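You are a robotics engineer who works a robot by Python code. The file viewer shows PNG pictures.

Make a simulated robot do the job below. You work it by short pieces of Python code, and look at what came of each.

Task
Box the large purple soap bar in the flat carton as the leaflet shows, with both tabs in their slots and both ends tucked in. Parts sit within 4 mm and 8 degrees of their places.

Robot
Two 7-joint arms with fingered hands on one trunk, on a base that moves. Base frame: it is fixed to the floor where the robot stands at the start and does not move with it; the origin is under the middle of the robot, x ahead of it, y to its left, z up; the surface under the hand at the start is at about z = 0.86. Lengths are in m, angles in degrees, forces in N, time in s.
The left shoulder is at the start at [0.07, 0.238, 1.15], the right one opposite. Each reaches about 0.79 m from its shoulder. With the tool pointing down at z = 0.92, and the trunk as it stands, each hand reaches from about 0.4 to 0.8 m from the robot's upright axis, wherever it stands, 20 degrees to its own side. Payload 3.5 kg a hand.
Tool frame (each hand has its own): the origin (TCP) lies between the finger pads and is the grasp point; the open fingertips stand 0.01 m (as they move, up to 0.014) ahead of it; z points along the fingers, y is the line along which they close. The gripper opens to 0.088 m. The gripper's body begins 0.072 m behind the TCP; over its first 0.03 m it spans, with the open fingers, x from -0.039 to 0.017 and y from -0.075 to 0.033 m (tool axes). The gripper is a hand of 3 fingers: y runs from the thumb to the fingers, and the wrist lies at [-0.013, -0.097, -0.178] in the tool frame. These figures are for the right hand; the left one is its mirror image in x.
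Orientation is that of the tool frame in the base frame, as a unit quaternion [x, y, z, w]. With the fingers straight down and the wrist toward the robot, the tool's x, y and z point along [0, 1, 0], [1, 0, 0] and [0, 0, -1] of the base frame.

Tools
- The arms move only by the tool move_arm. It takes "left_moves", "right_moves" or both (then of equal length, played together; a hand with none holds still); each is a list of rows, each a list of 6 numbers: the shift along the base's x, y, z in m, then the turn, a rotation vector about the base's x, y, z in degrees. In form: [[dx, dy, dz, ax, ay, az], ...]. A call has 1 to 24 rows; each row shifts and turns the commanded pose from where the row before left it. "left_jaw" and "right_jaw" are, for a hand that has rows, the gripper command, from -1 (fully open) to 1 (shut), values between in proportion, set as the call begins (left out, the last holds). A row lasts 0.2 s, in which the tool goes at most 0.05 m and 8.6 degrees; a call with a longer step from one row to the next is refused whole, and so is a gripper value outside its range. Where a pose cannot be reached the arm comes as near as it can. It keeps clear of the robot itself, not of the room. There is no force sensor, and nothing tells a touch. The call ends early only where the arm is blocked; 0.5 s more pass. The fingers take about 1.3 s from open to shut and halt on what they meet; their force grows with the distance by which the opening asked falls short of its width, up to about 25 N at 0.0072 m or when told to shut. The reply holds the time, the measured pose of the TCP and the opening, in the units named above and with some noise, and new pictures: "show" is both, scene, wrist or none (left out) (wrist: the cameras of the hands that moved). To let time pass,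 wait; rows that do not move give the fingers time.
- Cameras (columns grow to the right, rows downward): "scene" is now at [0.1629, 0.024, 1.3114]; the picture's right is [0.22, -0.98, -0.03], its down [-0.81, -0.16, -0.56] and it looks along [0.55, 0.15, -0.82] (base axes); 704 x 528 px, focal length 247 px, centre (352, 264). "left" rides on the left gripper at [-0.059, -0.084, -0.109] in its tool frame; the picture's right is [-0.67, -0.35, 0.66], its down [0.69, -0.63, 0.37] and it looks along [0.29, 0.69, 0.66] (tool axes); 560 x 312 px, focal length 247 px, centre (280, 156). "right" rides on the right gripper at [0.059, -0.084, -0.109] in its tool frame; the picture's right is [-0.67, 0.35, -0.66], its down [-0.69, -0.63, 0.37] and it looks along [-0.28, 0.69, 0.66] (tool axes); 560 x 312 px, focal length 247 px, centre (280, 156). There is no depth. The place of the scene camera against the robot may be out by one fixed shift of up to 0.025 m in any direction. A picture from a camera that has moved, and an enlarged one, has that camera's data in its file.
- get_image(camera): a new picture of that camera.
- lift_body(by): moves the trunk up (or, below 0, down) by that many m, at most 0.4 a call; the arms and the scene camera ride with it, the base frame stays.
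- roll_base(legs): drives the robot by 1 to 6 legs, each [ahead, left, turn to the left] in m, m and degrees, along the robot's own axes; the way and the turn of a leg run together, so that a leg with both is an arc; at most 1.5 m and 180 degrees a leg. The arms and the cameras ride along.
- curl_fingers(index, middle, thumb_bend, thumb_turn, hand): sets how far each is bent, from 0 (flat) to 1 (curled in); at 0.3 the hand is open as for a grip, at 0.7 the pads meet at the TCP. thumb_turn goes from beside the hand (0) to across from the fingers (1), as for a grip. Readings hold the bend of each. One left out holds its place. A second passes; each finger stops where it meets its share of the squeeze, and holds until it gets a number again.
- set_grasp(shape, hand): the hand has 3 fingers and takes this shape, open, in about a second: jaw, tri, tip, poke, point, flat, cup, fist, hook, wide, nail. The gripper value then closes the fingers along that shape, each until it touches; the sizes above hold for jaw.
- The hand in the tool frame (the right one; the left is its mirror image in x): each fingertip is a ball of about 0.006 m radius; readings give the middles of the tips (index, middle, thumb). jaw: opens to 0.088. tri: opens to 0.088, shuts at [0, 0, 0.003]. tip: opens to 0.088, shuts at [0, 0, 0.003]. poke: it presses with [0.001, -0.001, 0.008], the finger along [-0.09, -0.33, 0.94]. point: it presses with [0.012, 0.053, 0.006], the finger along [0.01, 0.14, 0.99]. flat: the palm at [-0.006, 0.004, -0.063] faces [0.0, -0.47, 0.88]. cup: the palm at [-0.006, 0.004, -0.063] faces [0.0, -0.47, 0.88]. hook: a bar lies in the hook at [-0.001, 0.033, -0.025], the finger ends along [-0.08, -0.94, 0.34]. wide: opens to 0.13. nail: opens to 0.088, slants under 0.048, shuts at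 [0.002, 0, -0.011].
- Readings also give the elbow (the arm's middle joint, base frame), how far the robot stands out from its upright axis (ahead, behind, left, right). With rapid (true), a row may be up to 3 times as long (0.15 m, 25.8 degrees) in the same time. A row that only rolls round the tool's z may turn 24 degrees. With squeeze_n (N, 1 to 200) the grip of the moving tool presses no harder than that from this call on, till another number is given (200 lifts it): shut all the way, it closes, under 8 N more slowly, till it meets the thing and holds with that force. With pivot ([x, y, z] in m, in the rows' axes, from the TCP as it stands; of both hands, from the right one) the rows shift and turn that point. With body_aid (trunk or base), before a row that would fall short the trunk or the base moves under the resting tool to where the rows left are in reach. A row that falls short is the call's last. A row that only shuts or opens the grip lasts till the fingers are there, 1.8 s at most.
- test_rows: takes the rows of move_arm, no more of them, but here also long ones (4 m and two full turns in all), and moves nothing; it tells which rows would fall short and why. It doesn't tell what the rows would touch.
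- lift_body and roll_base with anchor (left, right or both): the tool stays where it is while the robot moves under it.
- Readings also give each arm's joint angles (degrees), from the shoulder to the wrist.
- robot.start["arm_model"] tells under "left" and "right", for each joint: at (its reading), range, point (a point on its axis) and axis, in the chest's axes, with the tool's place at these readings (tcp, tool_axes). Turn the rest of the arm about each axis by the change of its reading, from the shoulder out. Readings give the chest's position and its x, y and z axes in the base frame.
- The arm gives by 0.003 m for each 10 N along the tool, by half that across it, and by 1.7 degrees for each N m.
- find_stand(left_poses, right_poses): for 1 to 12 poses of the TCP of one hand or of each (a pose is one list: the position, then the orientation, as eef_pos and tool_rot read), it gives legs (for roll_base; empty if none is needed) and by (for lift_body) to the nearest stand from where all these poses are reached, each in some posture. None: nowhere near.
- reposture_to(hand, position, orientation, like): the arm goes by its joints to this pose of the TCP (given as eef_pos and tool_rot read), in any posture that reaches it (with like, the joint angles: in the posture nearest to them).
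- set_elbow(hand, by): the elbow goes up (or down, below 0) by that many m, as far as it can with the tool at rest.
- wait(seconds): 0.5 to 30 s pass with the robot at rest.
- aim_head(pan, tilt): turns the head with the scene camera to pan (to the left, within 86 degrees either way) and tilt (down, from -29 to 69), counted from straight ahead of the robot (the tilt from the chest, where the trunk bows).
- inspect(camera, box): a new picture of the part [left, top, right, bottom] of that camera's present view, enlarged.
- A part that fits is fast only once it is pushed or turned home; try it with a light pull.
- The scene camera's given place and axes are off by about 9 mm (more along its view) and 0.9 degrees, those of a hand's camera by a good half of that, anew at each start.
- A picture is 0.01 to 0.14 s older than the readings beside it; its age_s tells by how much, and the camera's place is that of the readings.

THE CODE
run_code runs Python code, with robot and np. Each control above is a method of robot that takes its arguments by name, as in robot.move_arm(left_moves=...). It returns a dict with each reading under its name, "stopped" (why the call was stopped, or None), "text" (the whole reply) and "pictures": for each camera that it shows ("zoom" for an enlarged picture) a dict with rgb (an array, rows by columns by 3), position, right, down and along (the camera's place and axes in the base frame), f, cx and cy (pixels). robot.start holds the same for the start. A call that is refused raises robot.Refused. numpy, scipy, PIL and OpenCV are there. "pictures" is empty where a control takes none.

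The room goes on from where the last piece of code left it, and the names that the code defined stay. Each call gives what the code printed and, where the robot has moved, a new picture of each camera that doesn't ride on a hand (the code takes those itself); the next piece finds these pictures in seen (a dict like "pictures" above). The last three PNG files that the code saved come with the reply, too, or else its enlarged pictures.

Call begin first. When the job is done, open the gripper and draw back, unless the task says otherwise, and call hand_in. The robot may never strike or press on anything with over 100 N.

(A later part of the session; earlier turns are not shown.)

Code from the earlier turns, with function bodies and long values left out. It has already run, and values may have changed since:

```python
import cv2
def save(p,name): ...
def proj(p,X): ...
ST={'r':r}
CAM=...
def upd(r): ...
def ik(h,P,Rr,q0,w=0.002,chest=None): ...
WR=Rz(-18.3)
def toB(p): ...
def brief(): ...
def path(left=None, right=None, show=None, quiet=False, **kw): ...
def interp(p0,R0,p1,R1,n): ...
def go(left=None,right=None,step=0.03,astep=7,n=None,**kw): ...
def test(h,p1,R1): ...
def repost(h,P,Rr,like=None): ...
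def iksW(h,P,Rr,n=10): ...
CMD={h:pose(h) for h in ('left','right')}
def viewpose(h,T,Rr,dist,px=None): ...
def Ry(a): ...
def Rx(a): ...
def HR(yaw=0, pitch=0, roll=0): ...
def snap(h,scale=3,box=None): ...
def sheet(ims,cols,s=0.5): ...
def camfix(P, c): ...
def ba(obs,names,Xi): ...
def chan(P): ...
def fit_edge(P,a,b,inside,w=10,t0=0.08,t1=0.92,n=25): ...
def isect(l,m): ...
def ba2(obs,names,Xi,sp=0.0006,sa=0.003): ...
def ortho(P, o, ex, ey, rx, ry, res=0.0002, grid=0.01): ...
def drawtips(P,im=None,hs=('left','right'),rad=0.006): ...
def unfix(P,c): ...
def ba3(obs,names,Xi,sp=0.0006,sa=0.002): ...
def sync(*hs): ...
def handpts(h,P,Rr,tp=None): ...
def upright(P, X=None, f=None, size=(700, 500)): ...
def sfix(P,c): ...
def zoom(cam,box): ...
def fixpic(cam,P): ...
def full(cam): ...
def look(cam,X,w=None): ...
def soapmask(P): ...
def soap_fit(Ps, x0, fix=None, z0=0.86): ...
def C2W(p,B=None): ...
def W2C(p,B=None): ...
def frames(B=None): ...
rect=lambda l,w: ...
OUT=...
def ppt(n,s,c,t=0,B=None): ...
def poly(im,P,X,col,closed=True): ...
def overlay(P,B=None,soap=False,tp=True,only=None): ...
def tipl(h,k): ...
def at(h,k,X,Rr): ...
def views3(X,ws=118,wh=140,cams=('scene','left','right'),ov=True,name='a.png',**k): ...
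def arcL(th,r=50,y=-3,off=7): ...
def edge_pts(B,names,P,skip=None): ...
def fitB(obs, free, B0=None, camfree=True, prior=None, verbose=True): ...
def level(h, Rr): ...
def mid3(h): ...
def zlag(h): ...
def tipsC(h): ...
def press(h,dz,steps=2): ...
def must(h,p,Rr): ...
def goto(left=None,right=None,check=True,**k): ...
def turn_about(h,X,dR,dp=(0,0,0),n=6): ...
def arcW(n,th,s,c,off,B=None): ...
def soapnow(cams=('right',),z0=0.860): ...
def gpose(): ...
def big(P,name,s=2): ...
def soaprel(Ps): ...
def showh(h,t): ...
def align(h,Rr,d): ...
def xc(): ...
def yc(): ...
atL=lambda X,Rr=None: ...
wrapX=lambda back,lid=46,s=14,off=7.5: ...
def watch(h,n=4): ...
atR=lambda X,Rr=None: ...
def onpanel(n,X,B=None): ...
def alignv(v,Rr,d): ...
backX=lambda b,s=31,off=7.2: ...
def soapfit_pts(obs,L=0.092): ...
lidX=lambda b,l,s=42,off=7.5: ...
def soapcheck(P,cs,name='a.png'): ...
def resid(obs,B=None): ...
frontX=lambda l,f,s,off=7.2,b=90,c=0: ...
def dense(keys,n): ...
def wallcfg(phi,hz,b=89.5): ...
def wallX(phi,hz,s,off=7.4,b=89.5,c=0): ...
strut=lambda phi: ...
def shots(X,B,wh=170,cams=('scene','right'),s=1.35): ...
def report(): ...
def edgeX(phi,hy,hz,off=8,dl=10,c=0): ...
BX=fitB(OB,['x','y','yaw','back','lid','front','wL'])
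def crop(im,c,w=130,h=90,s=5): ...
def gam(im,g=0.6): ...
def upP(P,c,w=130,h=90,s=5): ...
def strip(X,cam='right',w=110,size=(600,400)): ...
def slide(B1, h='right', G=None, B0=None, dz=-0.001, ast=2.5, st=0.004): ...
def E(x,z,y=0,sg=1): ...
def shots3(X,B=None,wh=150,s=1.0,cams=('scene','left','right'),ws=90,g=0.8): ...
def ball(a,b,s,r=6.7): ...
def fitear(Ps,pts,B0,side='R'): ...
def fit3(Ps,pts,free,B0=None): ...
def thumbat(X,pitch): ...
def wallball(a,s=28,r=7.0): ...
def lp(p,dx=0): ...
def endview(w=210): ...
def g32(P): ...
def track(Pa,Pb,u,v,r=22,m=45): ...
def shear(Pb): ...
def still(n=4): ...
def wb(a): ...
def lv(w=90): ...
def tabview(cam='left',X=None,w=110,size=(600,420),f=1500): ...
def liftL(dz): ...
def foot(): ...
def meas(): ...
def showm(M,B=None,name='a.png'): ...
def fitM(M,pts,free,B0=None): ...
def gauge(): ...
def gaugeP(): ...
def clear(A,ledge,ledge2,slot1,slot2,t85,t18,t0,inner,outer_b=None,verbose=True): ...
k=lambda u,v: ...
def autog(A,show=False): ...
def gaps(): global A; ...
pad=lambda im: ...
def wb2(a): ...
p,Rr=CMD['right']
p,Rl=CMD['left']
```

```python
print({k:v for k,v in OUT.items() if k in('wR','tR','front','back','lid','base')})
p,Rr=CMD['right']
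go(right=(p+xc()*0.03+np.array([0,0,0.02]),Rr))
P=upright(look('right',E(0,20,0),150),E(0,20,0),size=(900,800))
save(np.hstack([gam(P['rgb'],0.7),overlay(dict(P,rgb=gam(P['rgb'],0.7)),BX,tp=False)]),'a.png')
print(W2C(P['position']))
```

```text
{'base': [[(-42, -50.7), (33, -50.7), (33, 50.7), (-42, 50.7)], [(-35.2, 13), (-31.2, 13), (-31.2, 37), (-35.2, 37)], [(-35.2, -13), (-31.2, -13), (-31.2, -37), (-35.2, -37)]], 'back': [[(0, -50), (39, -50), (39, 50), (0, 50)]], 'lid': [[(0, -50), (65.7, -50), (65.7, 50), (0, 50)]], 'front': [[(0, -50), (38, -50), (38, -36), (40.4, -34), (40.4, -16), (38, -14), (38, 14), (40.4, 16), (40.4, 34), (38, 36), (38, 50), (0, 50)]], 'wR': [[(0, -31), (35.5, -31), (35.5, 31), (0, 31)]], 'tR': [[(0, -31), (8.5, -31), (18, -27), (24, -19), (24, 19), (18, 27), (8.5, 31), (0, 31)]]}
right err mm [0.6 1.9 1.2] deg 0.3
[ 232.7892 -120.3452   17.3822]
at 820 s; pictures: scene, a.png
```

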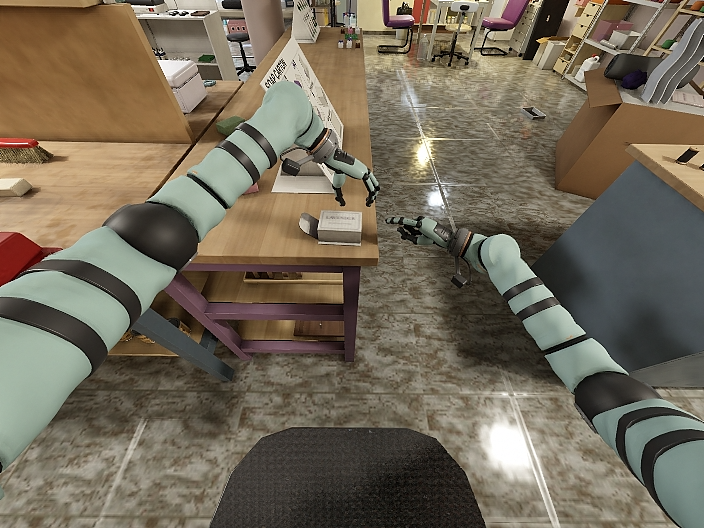

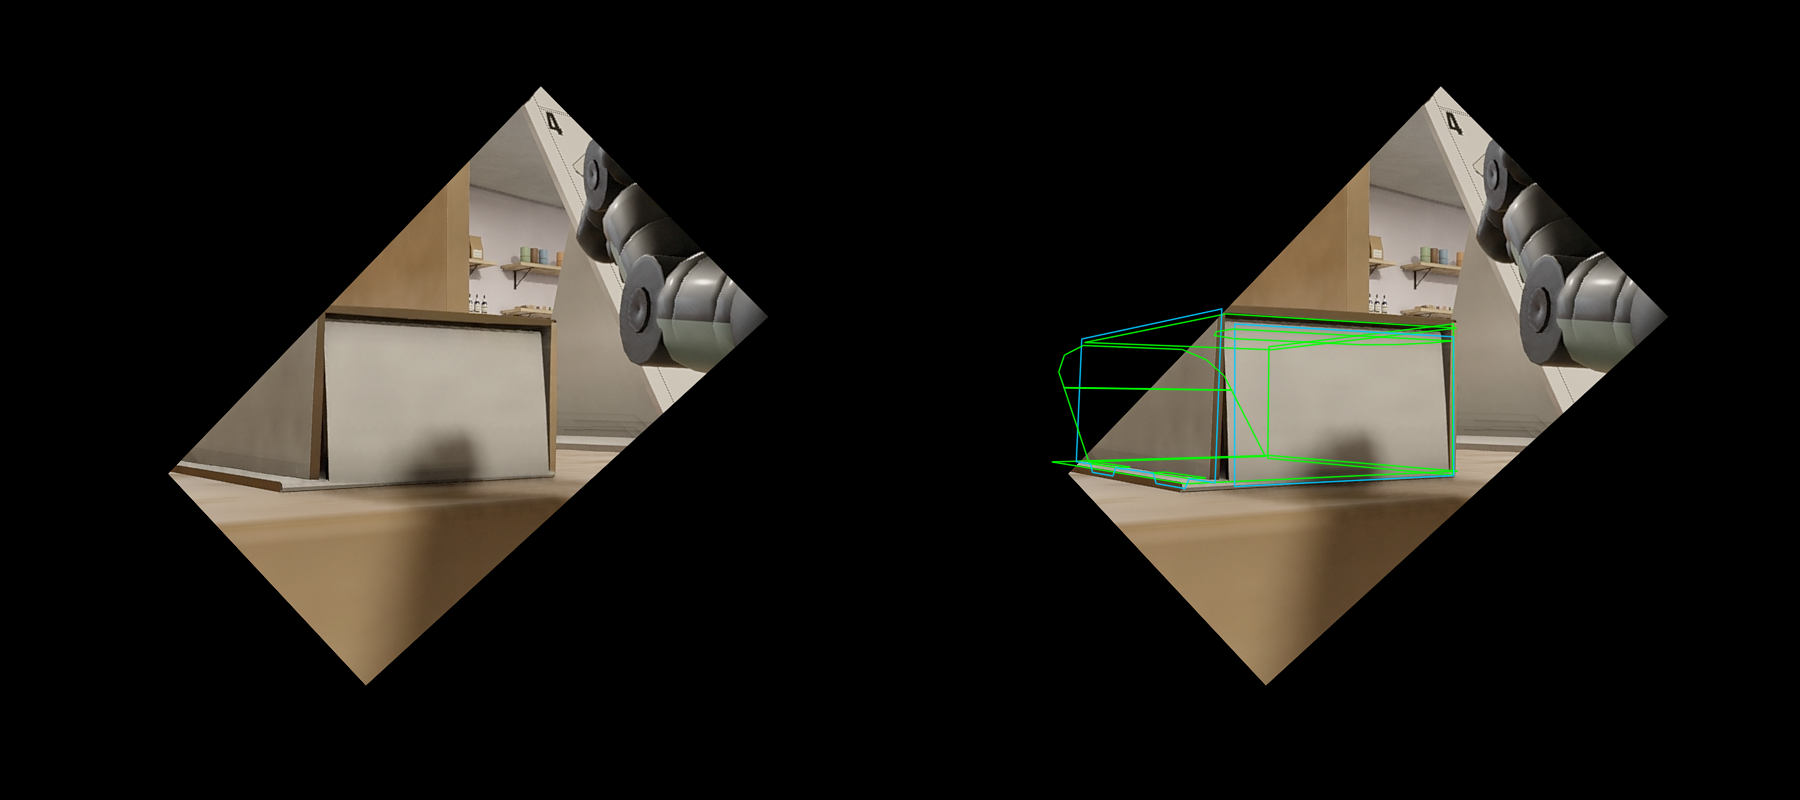

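```python
P=upright(look('right',E(0,20,0),100),E(0,20,0),size=(900,700))
print(P['f'])
Q=upright(look('right',E(0,20,0),100),E(0,20,0),f=P['f']*1.8,size=(900,700))
save(np.hstack([gam(Q['rgb'],0.7),overlay(dict(Q,rgb=gam(Q['rgb'],0.7)),dict(BX,wR=95),tp=False,only=['wR','back','front','lid','base'])]),'a.png')
```

```text
1375.0
at 820 s; pictures: a.png
```

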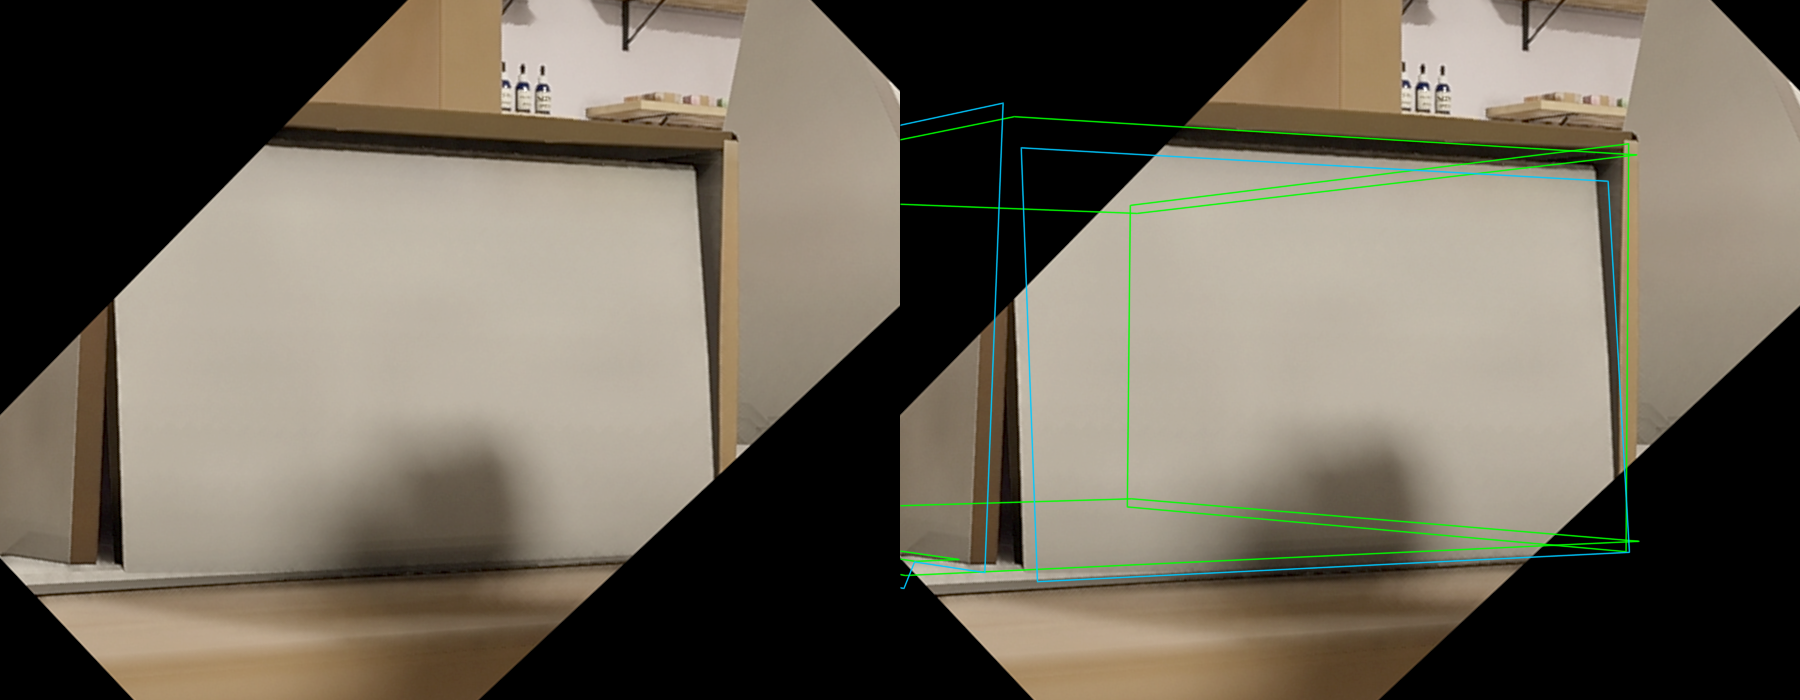

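```python
print(CAM['right'])
def campose(h,Cpos,Rr): return (np.array(Cpos)-Rr.apply(CAM[h]['p']),Rr)
# candidate views: heading, pitch
for hd,pt in [(60,50),(45,50),(30,50),(75,50),(90,50),(100,45),(20,45)]:
    Rr=HR(hd,pt);t=viewpose('right',E(0,20,0),Rr,0.19)
    cp=t[0]+Rr.apply(CAM['right']['p'])
    tp=[W2C(t[0]+Rr.apply(tipl('right',k))).round(0) for k in range(3)]
    print(hd,pt,'cam',W2C(cp).round(0),'tips',tp, 'ik',ik('right',*t) if False else '')
```

```text
{'p': array([ 0.059, -0.084, -0.109]), 'r': array([-0.67,  0.35, -0.66]), 'd': array([-0.69, -0.63,  0.37]), 'a': array([-0.28,  0.69,  0.66])}
60 50 cam [226. -66.  53.] tips [array([95., 55., 88.]), array([170.,  38.,  75.]), array([124.,  36.,  82.])] ik 
45 50 cam [ 203. -109.   53.] tips [array([108.,  42.,  88.]), array([176.,   5.,  75.]), array([131.,  16.,  82.])] ik 
30 50 cam [ 169. -145.   53.] tips [array([117.,  26.,  88.]), array([173., -27.,  75.]), array([133.,  -5.,  82.])] ik 
75 50 cam [237. -18.  53.] tips [array([80., 65., 88.]), array([157.,  67.,  75.]), array([112.,  54.,  82.])] ik 
90 50 cam [235.  30.  53.] tips [array([62., 70., 88.]), array([135.,  92.,  75.]), array([96., 68., 82.])] ik 
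100 45 cam [224.  61.  69.] tips [array([43., 70., 89.]), array([113., 105.,  82.]), array([78., 74., 86.])] ik 
20 45 cam [ 141. -160.   69.] tips [array([118.,  19.,  89.]), array([165., -43.,  82.]), array([128., -14.,  86.])] ik 
at 820 s; pictures: none, as the robot has not moved
```

```python
tL=viewpose('left',E(0,20,0,-1),HR(-80,25),0.19)
print([W2C(tL[0]+tL[1].apply(tipl('left',k))).round(0) for k in range(3)], W2C(tL[0]+tL[1].apply(CAM['left']['p'])))
p,Rl=CMD['left']
go(left=(p+np.array([0,0.06,0.03]),Rl))
VW={}
for hd,pt in [(40,50),(60,50),(88,50)]:
    t=viewpose('right',E(0,20,0),HR(hd,pt),0.17)
    if hd==40:
        p,Rr=CMD['right'];go(right=(p+np.array([0,0,0.05]),Rr))
    try: goto(right=t)
    except Exception as e: print(hd,e);continue
    robot.wait(seconds=0.5)
    P=look('right',E(0,20,0),170);VW[hd]=P;print(hd,W2C(P['position']).round(1),tipsC('right'))
ims=[]
for hd,P in VW.items():
    Q=upright(P,E(0,20,0),f=1400,size=(640,480));Q['rgb']=gam(Q['rgb'],0.7)
    ims.append(np.vstack([Q['rgb'],overlay(Q,dict(BX,wR=95),tp=False,only=['wR','back','front','lid','base'])]))
save(np.hstack(ims),'a.png')
```

```text
[array([-75.,  71.,  74.]), array([-76.,  87.,  74.]), array([-124.,   64.,   51.])] [-205.8257  -13.7942  128.8381]
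40 [ 171.8 -101.2   50.2] [[96.8, 50.1, 84.0], [161.0, 7.6, 70.7], [117.3, 22.1, 78.2]]
right err mm [ 0.4 -0.9  1.5]
60 [200.  -54.6  52.1] [[77.8, 63.0, 86.0], [152.7, 44.9, 72.7], [106.6, 43.6, 80.2]]
88 right: right hand would fall short: row 2, 3 (row 2: the arm is stretched; short by 0.003 m and 2.0 degrees; the last pose is in reach with the trunk moved by -0.15 m; with body_aid the robot looks for a place from which the rows are in reach)
right fingertips at the last pose, as now bent (base frame): [[0.487, -0.046, 0.945], [0.479, -0.123, 0.931], [0.471, -0.077, 0.939]]
at 826 s; pictures: scene, a.png
```

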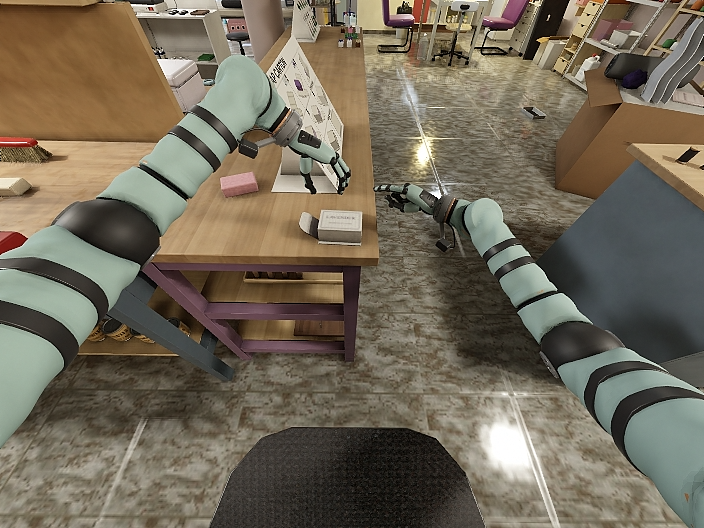

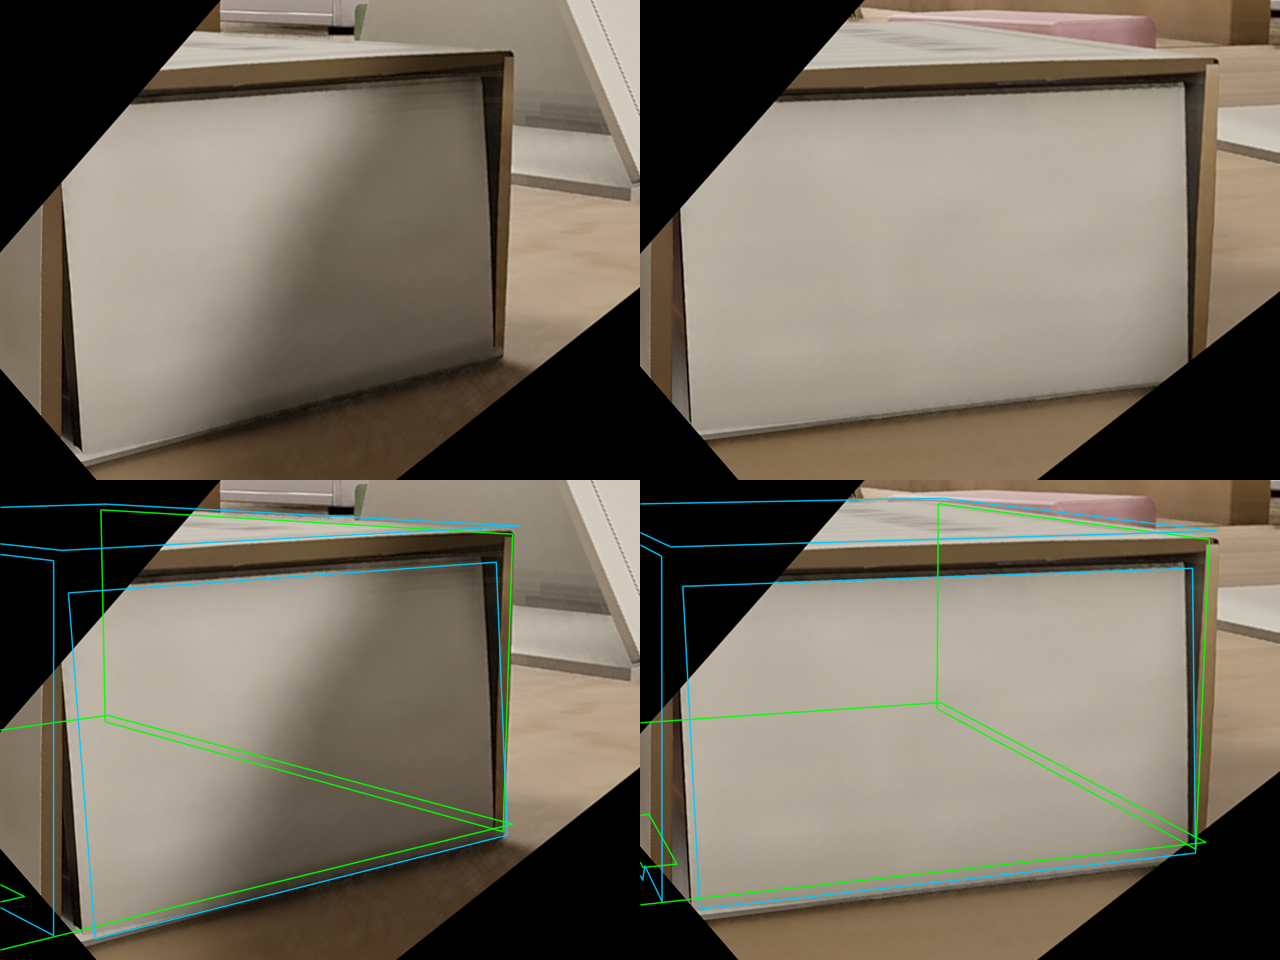

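```python
t=viewpose('right',E(0,20,0),HR(80,50),0.17)
goto(right=t);robot.wait(seconds=0.5)
P=look('right',E(0,20,0),170);VW[80]=P;print(W2C(P['position']).round(1))
# rectify each view on the plane x_c=50 (y right, z up), 14 px/mm
def rect(P,x=50,s=14,yr=(-40,40),zr=(-3,44),sg=1):
    ys=np.arange(yr[0],yr[1],1/s);zs=np.arange(zr[1],zr[0],-1/s)
    src=np.float32([proj(P,C2W([sg*x,sg*y,z])) for y,z in((yr[0],zr[1]),(yr[1],zr[1]),(yr[1],zr[0]),(yr[0],zr[0]))])
    dst=np.float32([[0,0],[len(ys),0],[len(ys),len(zs)],[0,len(zs)]])
    return cv2.warpPerspective(np.asarray(P['rgb']),cv2.getPerspectiveTransform(src,dst),(len(ys),len(zs)),flags=cv2.INTER_CUBIC)
RC={k:rect(P,yr=(20,40),s=24) for k,P in VW.items()}
save(np.hstack([gam(RC[k],0.6) for k in RC]),'a.png')
```

```text
Traceback (most recent call last):
  File "code200", line 2, in <module>
    goto(right=t);robot.wait(seconds=0.5)
    ~~~~^^^^^^^^^
  File "code45", line 10, in goto
    if t is not None and t[0] is not None: sync(h) if t[1] is not None else None; must(h,t[0],t[1] if t[1] is not None else CMD[h][1])
                                                                                  ~~~~^^^^^^^^^^^^^^^^^^^^^^^^^^^^^^^^^^^^^^^^^^^^^^^^
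  File "code45", line 5, in must
    if 'every row is in reach' not in t: raise RuntimeError(h+': '+t)
                                         ^^^^^^^^^^^^^^^^^^^^^^^^^^^^
RuntimeError: right: right hand would fall short: row 2 (row 2: the arm is stretched; short by 0.006 m and 4.0 degrees; the last pose is in reach with the trunk moved by -0.1 m; with body_aid the robot looks for a place from which the rows are in reach)
right fingertips at the last pose, as now bent (base frame): [[0.484, -0.055, 0.945], [0.465, -0.13, 0.931], [0.464, -0.084, 0.939]]
at 826 s; pictures: scene
```

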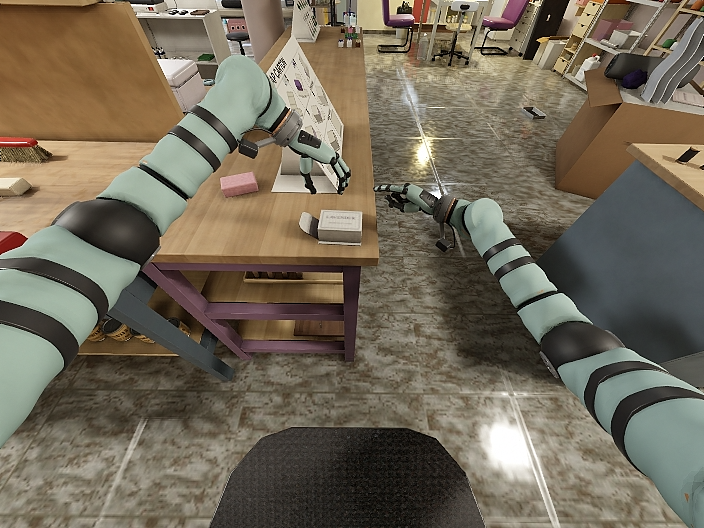

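```python
t=viewpose('right',E(0,20,10),HR(70,45),0.17,px=(200,110))
print(W2C(t[0]+t[1].apply(CAM['right']['p'])),[W2C(t[0]+t[1].apply(tipl('right',k))).round(0) for k in range(3)])
try:
    goto(right=t);robot.wait(seconds=0.5)
    P=look('right',E(0,20,15),170);VW[80]=P;print(W2C(P['position']).round(1))
except Exception as e: print(e)
def rect(P,x=50,s=14,yr=(-40,40),zr=(-3,44),sg=1):
    ys=np.arange(yr[0],yr[1],1/s);zs=np.arange(zr[1],zr[0],-1/s)
    src=np.float32([proj(P,C2W([sg*x,sg*y,z])) for y,z in((yr[0],zr[1]),(yr[1],zr[1]),(yr[1],zr[0]),(yr[0],zr[0]))])
    dst=np.float32([[0,0],[len(ys),0],[len(ys),len(zs)],[0,len(zs)]])
    return cv2.warpPerspective(np.asarray(P['rgb']),cv2.getPerspectiveTransform(src,dst),(len(ys),len(zs)),flags=cv2.INTER_CUBIC)
RC={k:rect(P,yr=(20,40),s=24) for k,P in VW.items()}
save(np.hstack([gam(RC[k],0.6) for k in RC]),'a.png')
```

```text
[215.2979 -30.63    32.5194] [array([64., 67., 52.]), array([141.,  62.,  45.]), array([96., 53., 49.])]
right err mm [-0.9  0.2  0.8]
[206.6 -27.8  35.1]
at 829 s; pictures: scene, a.png
```

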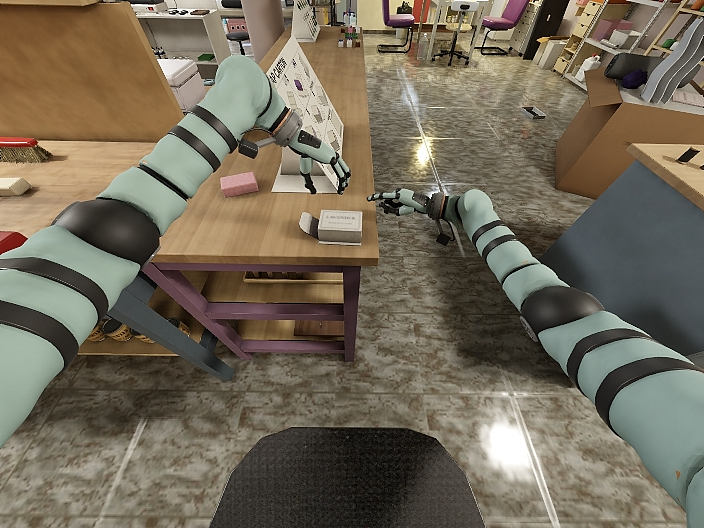

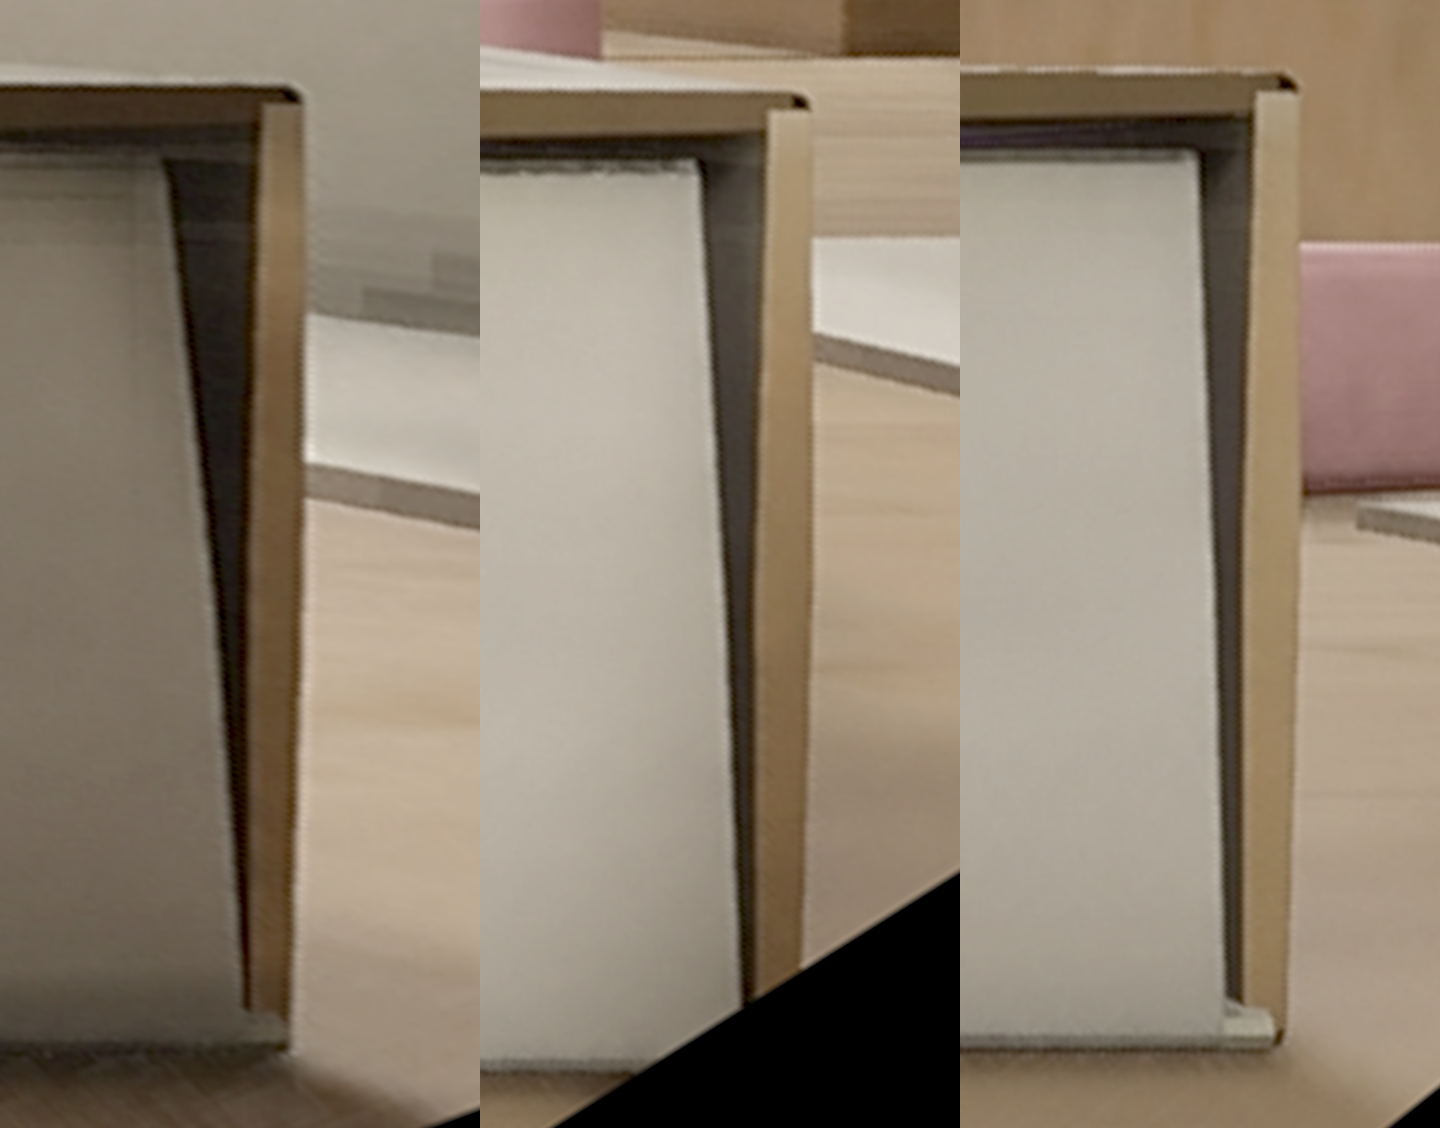

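```python
BX['wR']=95.2;BX['tR']=88;BX['back']=89.3
p,Rr=CMD['right'];go(right=(p+xc()*0.04+np.array([-0.04,0,0.05]),Rr))
tL=viewpose('left',E(0,20,0,-1),HR(-80,25),0.19)
goto(left=(tL[0]+np.array([0,0,0.03]),tL[1]));goto(left=tL);robot.wait(seconds=0.5)
P=look('left',E(0,20,0,-1),170);Q=upright(P,E(0,20,0,-1),f=1500,size=(640,560));Q['rgb']=gam(Q['rgb'],0.55)
print(W2C(P['position']))
ims=soapcheck(Q,[(-0.4,2.8),(-3,2.8)])
save(np.vstack([np.hstack([Q['rgb'],overlay(Q,BX,tp=False)]),np.hstack(ims)]),'a.png')
```

```text
right err mm [-1.7  1.5  1.6] deg 0.2
left err mm [-2.8 -0.4  1. ]
left err mm [-0.7  1.   1.9]
[-207.7749  -13.402   133.5391]
at 838 s; pictures: scene, a.png
```

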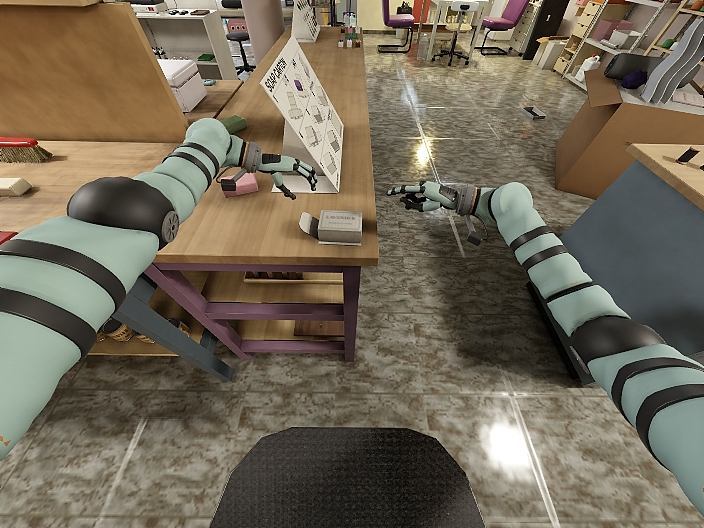

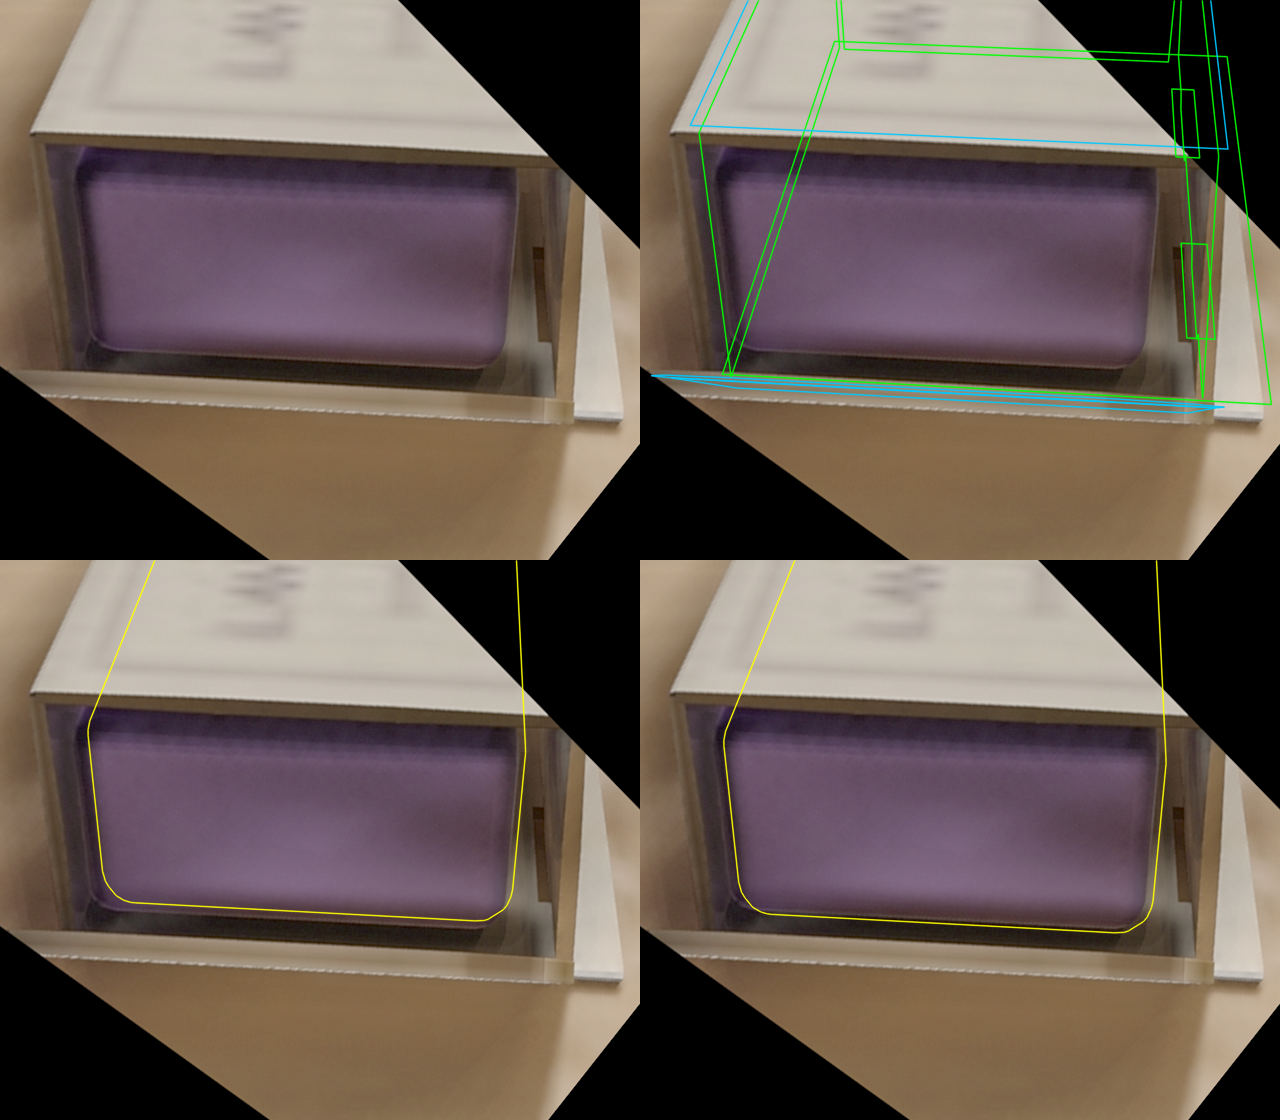

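```python
import linecache
keys=sorted([k for k in linecache.cache if str(k).startswith('code')],key=lambda k:int(k[4:]))
src={int(k[4:]):''.join(linecache.cache[k][2]) for k in keys}
go(left=(CMD['left'][0]+[0,0,0.05],None),quiet=True)
RG=HR(BX['yaw']+90,0);PG=C2W([0,0.6,36.5])
goto(left=(PG+[0,0.02,0.08],RG))
go(left=(None,None),n=5,left_jaw=-1.0,quiet=True)
goto(left=(PG+[0,0,0.035],RG));brief();print(tipsC('left'))
q=ST['r']['left_joint angles']
for f in np.linspace(0,1,6):
    c=np.array([BX['x'],BX['y']])*(1-f)+f*np.array([0.035,-0.12]);Rr=HR(BX['yaw']+90-f*90,0)
    q,e,ea,el=ik('left',toB(np.r_[c,PG[2]]),WR*Rr,q);print(np.round(q),round(e,4),round(ea,1))
Ps=shots3(C2W([0,0,30]),BX,wh=220,ws=110,cams=('scene','left'))
```

```text
left err mm [-0.9  0.7 -1.9]
left [ 0.0233 -0.139   0.9298] z [ 0.  0. -1.] y [ 1.   -0.05  0.  ] w 0.0813 q [61, 12, -29, 86, 53, -114, 79]
right [ 0.0409 -0.2835  0.9287] z [ 0.24  0.66 -0.71] y [0.24 0.66 0.71] w 0.0806 q [46, 34, -18, 70, 133, -65, -56]
t 851.1 stopped None
[[5.0, 49.8, 67.4], [-10.0, 48.8, 66.9], [-1.0, -50.5, 68.5]]
[  58.   13.  -32.   83.   49. -107.   77.] 0.0 0.0
[ 58.  18. -32.  84.  56. -96.  54.] 0.0 0.0
[ 59.  20. -29.  80.  67. -89.  30.] 0.0 0.0
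[ 61.  20. -26.  72.  80. -90.   6.] 0.0 0.0
[ 65.  18. -22.  61.  92. -96. -15.] 0.0 0.0
[  72.   15.  -19.   44.  102. -106.  -35.] 0.0 0.0
at 853 s; pictures: scene, a.png
```

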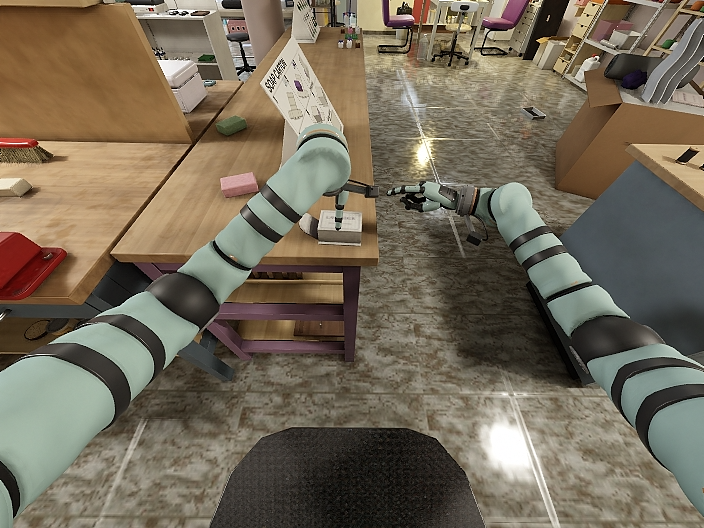

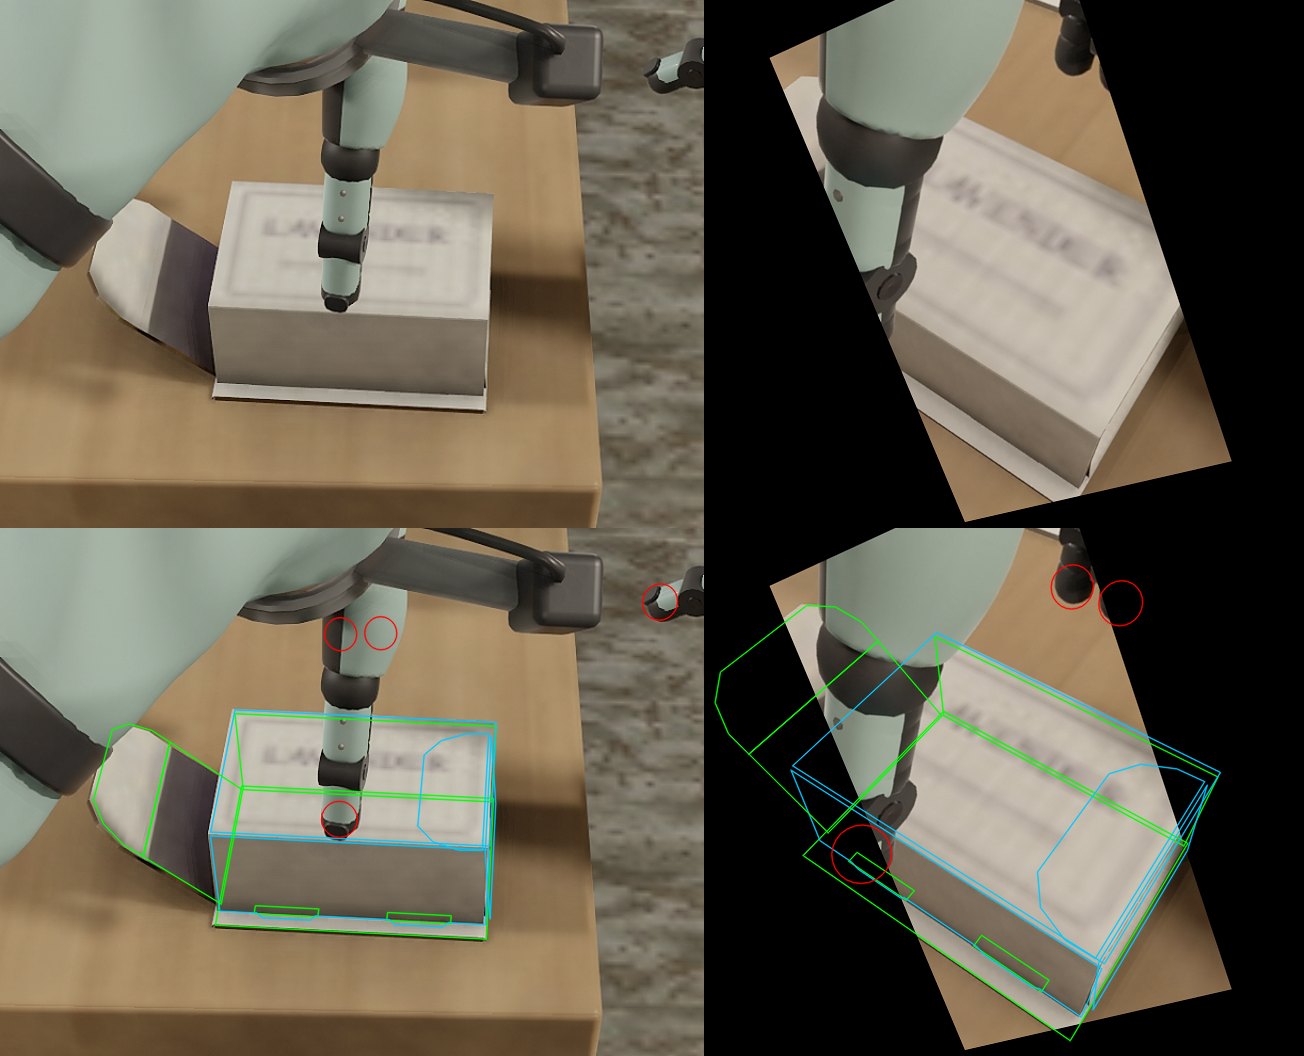

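```python
goto(right=(np.array([0.0,-0.38,0.98]),HR(70,20)))
upd(robot.set_grasp(shape='jaw',hand='right'))
goto(left=(C2W([0,0.8,36.5]),RG),step=0.008);print(tipsC('left'))
r=go(left=(None,None),n=1,left_jaw=1.0,squeeze_n=6)
r=go(left=(None,None),n=8)
brief();print(tipsC('left'))
Ps=shots3(C2W([0,0,30]),BX,wh=220,ws=110,cams=('scene','left','right'))
```

```text
right err mm [ 1.5 -1.1 -0.3]
left err mm [ 0.4  1.  -0.8]
[[4.5, 51.3, 33.5], [-10.5, 50.2, 33.0], [-1.3, -49.0, 34.6]]
left [ 0.0248 -0.1386  0.8958] z [ 0.    0.01 -1.  ] y [ 1.   -0.05  0.  ] w 0.0636 q [58, 13, -32, 84, 49, -108, 77]
right [ 0.0016 -0.381   0.9797] z [ 0.11  0.32 -0.94] y [0.32 0.89 0.34] w 0.0822 q [52, 58, -26, 84, 130, -76, -28]
t 865.7 stopped None
[[4.1, 40.6, 33.2], [-10.3, 40.4, 32.7], [-1.3, -36.7, 34.5]]
at 868 s; pictures: scene, a.png
```

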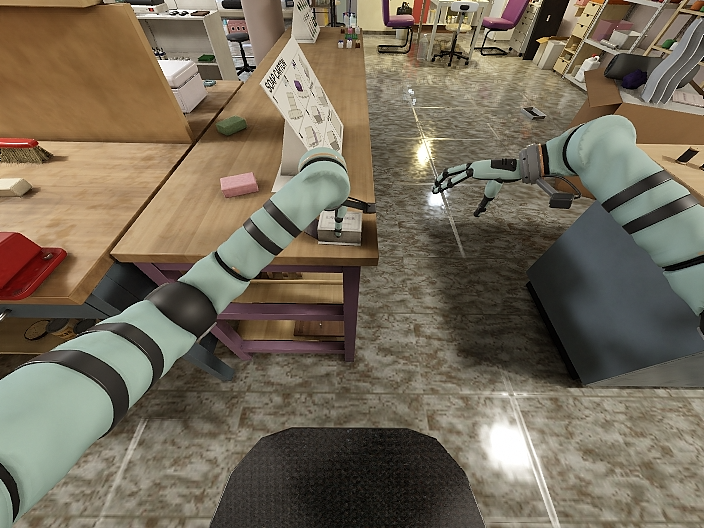

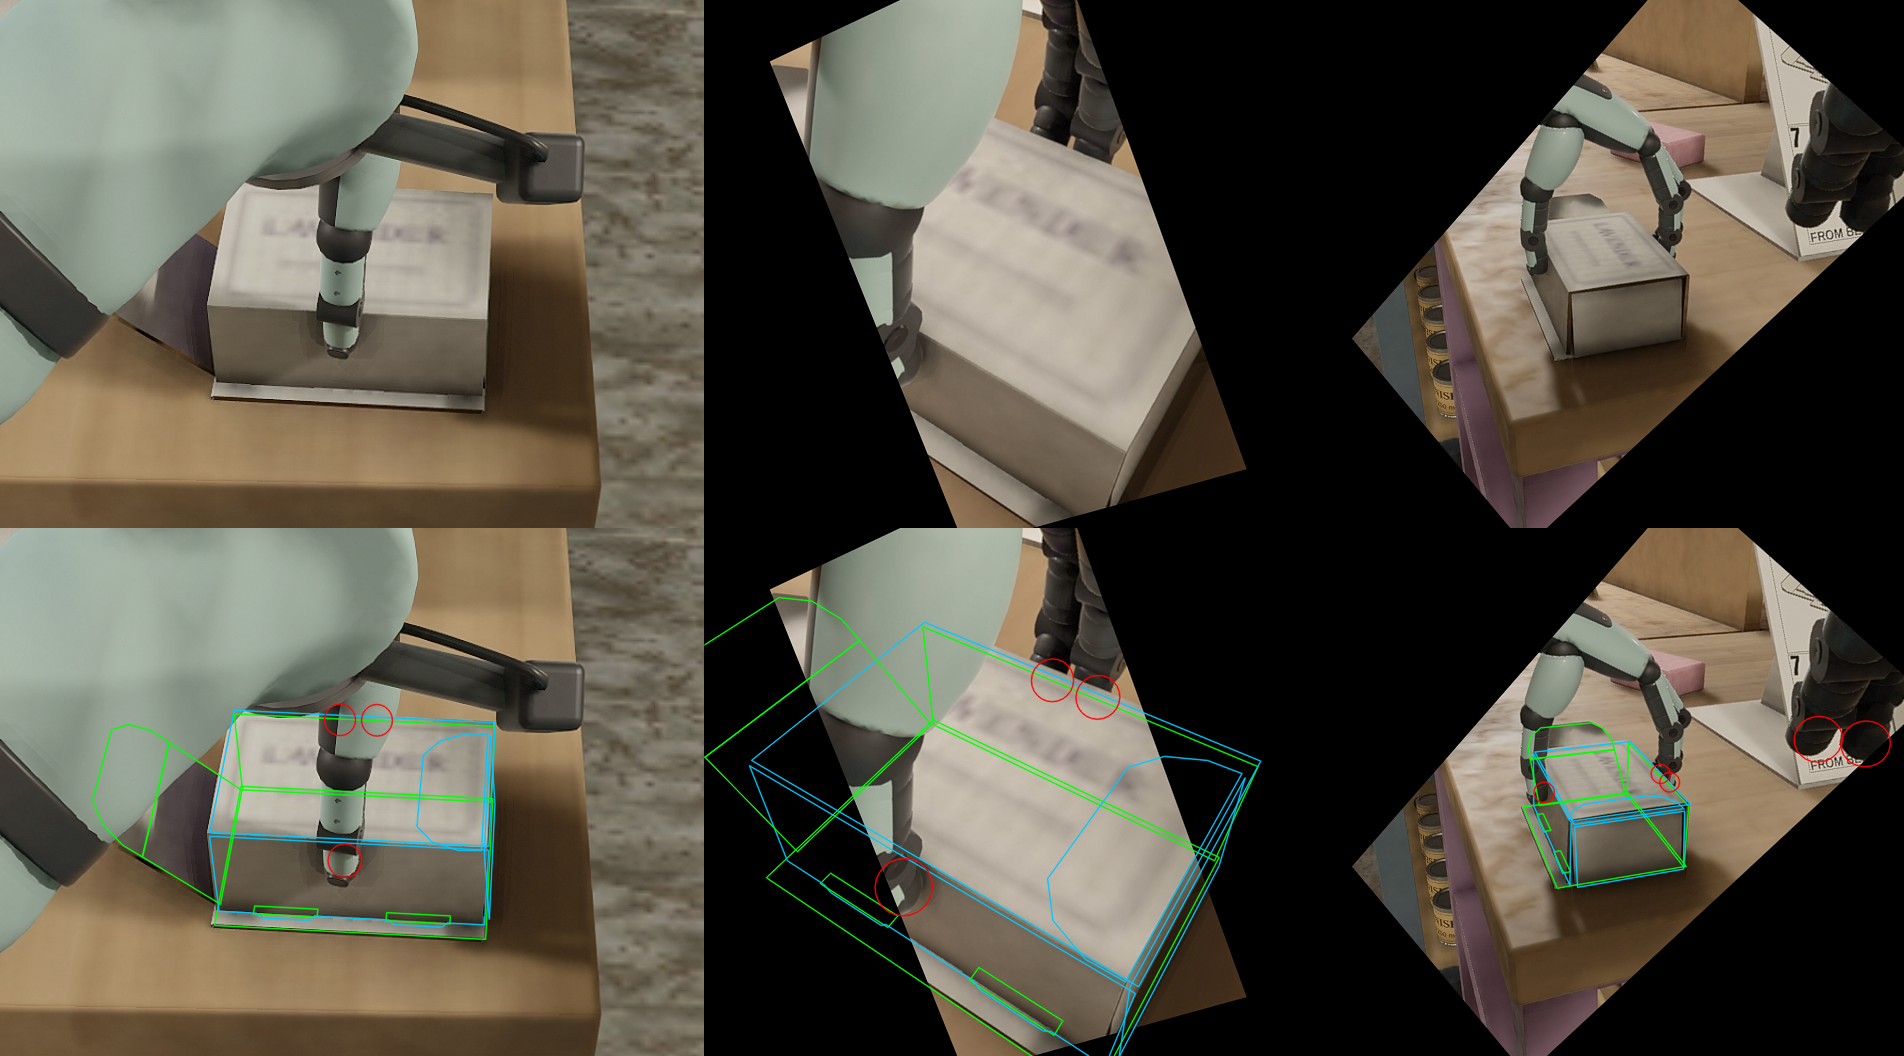

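```python
slide(dict(x=0.030,y=-0.13,yaw=BX['yaw']-30),h='left',dz=-0.0005)
print(tipsC('left'),zlag('left'))
slide(dict(x=0.036,y=-0.125,yaw=-182),h='left',dz=0)
brief();print(tipsC('left'),zlag('left'))
Ps=shots3(C2W([0,0,30]),BX,wh=220,ws=130,cams=('scene','left','right'))
```

```text
left err mm [-2.  -0.1  0.8] deg 0.6
[[4.7, 37.9, 33.5], [-8.4, 38.3, 33.8], [2.0, -38.2, 34.3]] [-2.  -0.1  0.8]
left [ 0.0359 -0.1244  0.8973] z [ 0.  0. -1.] y [-0.04 -1.   -0.  ] w 0.0661 q [72, 16, -24, 46, 105, -103, -34]
right [ 0.0015 -0.3811  0.9801] z [ 0.11  0.32 -0.94] y [0.32 0.89 0.34] w 0.0822 q [52, 58, -26, 84, 130, -76, -28]
t 877.6 stopped None
[[4.9, 38.8, 33.2], [-9.3, 38.6, 34.1], [2.4, -38.4, 33.8]] [-0.1  1.4  1.1]
at 879 s; pictures: scene, a.png
```

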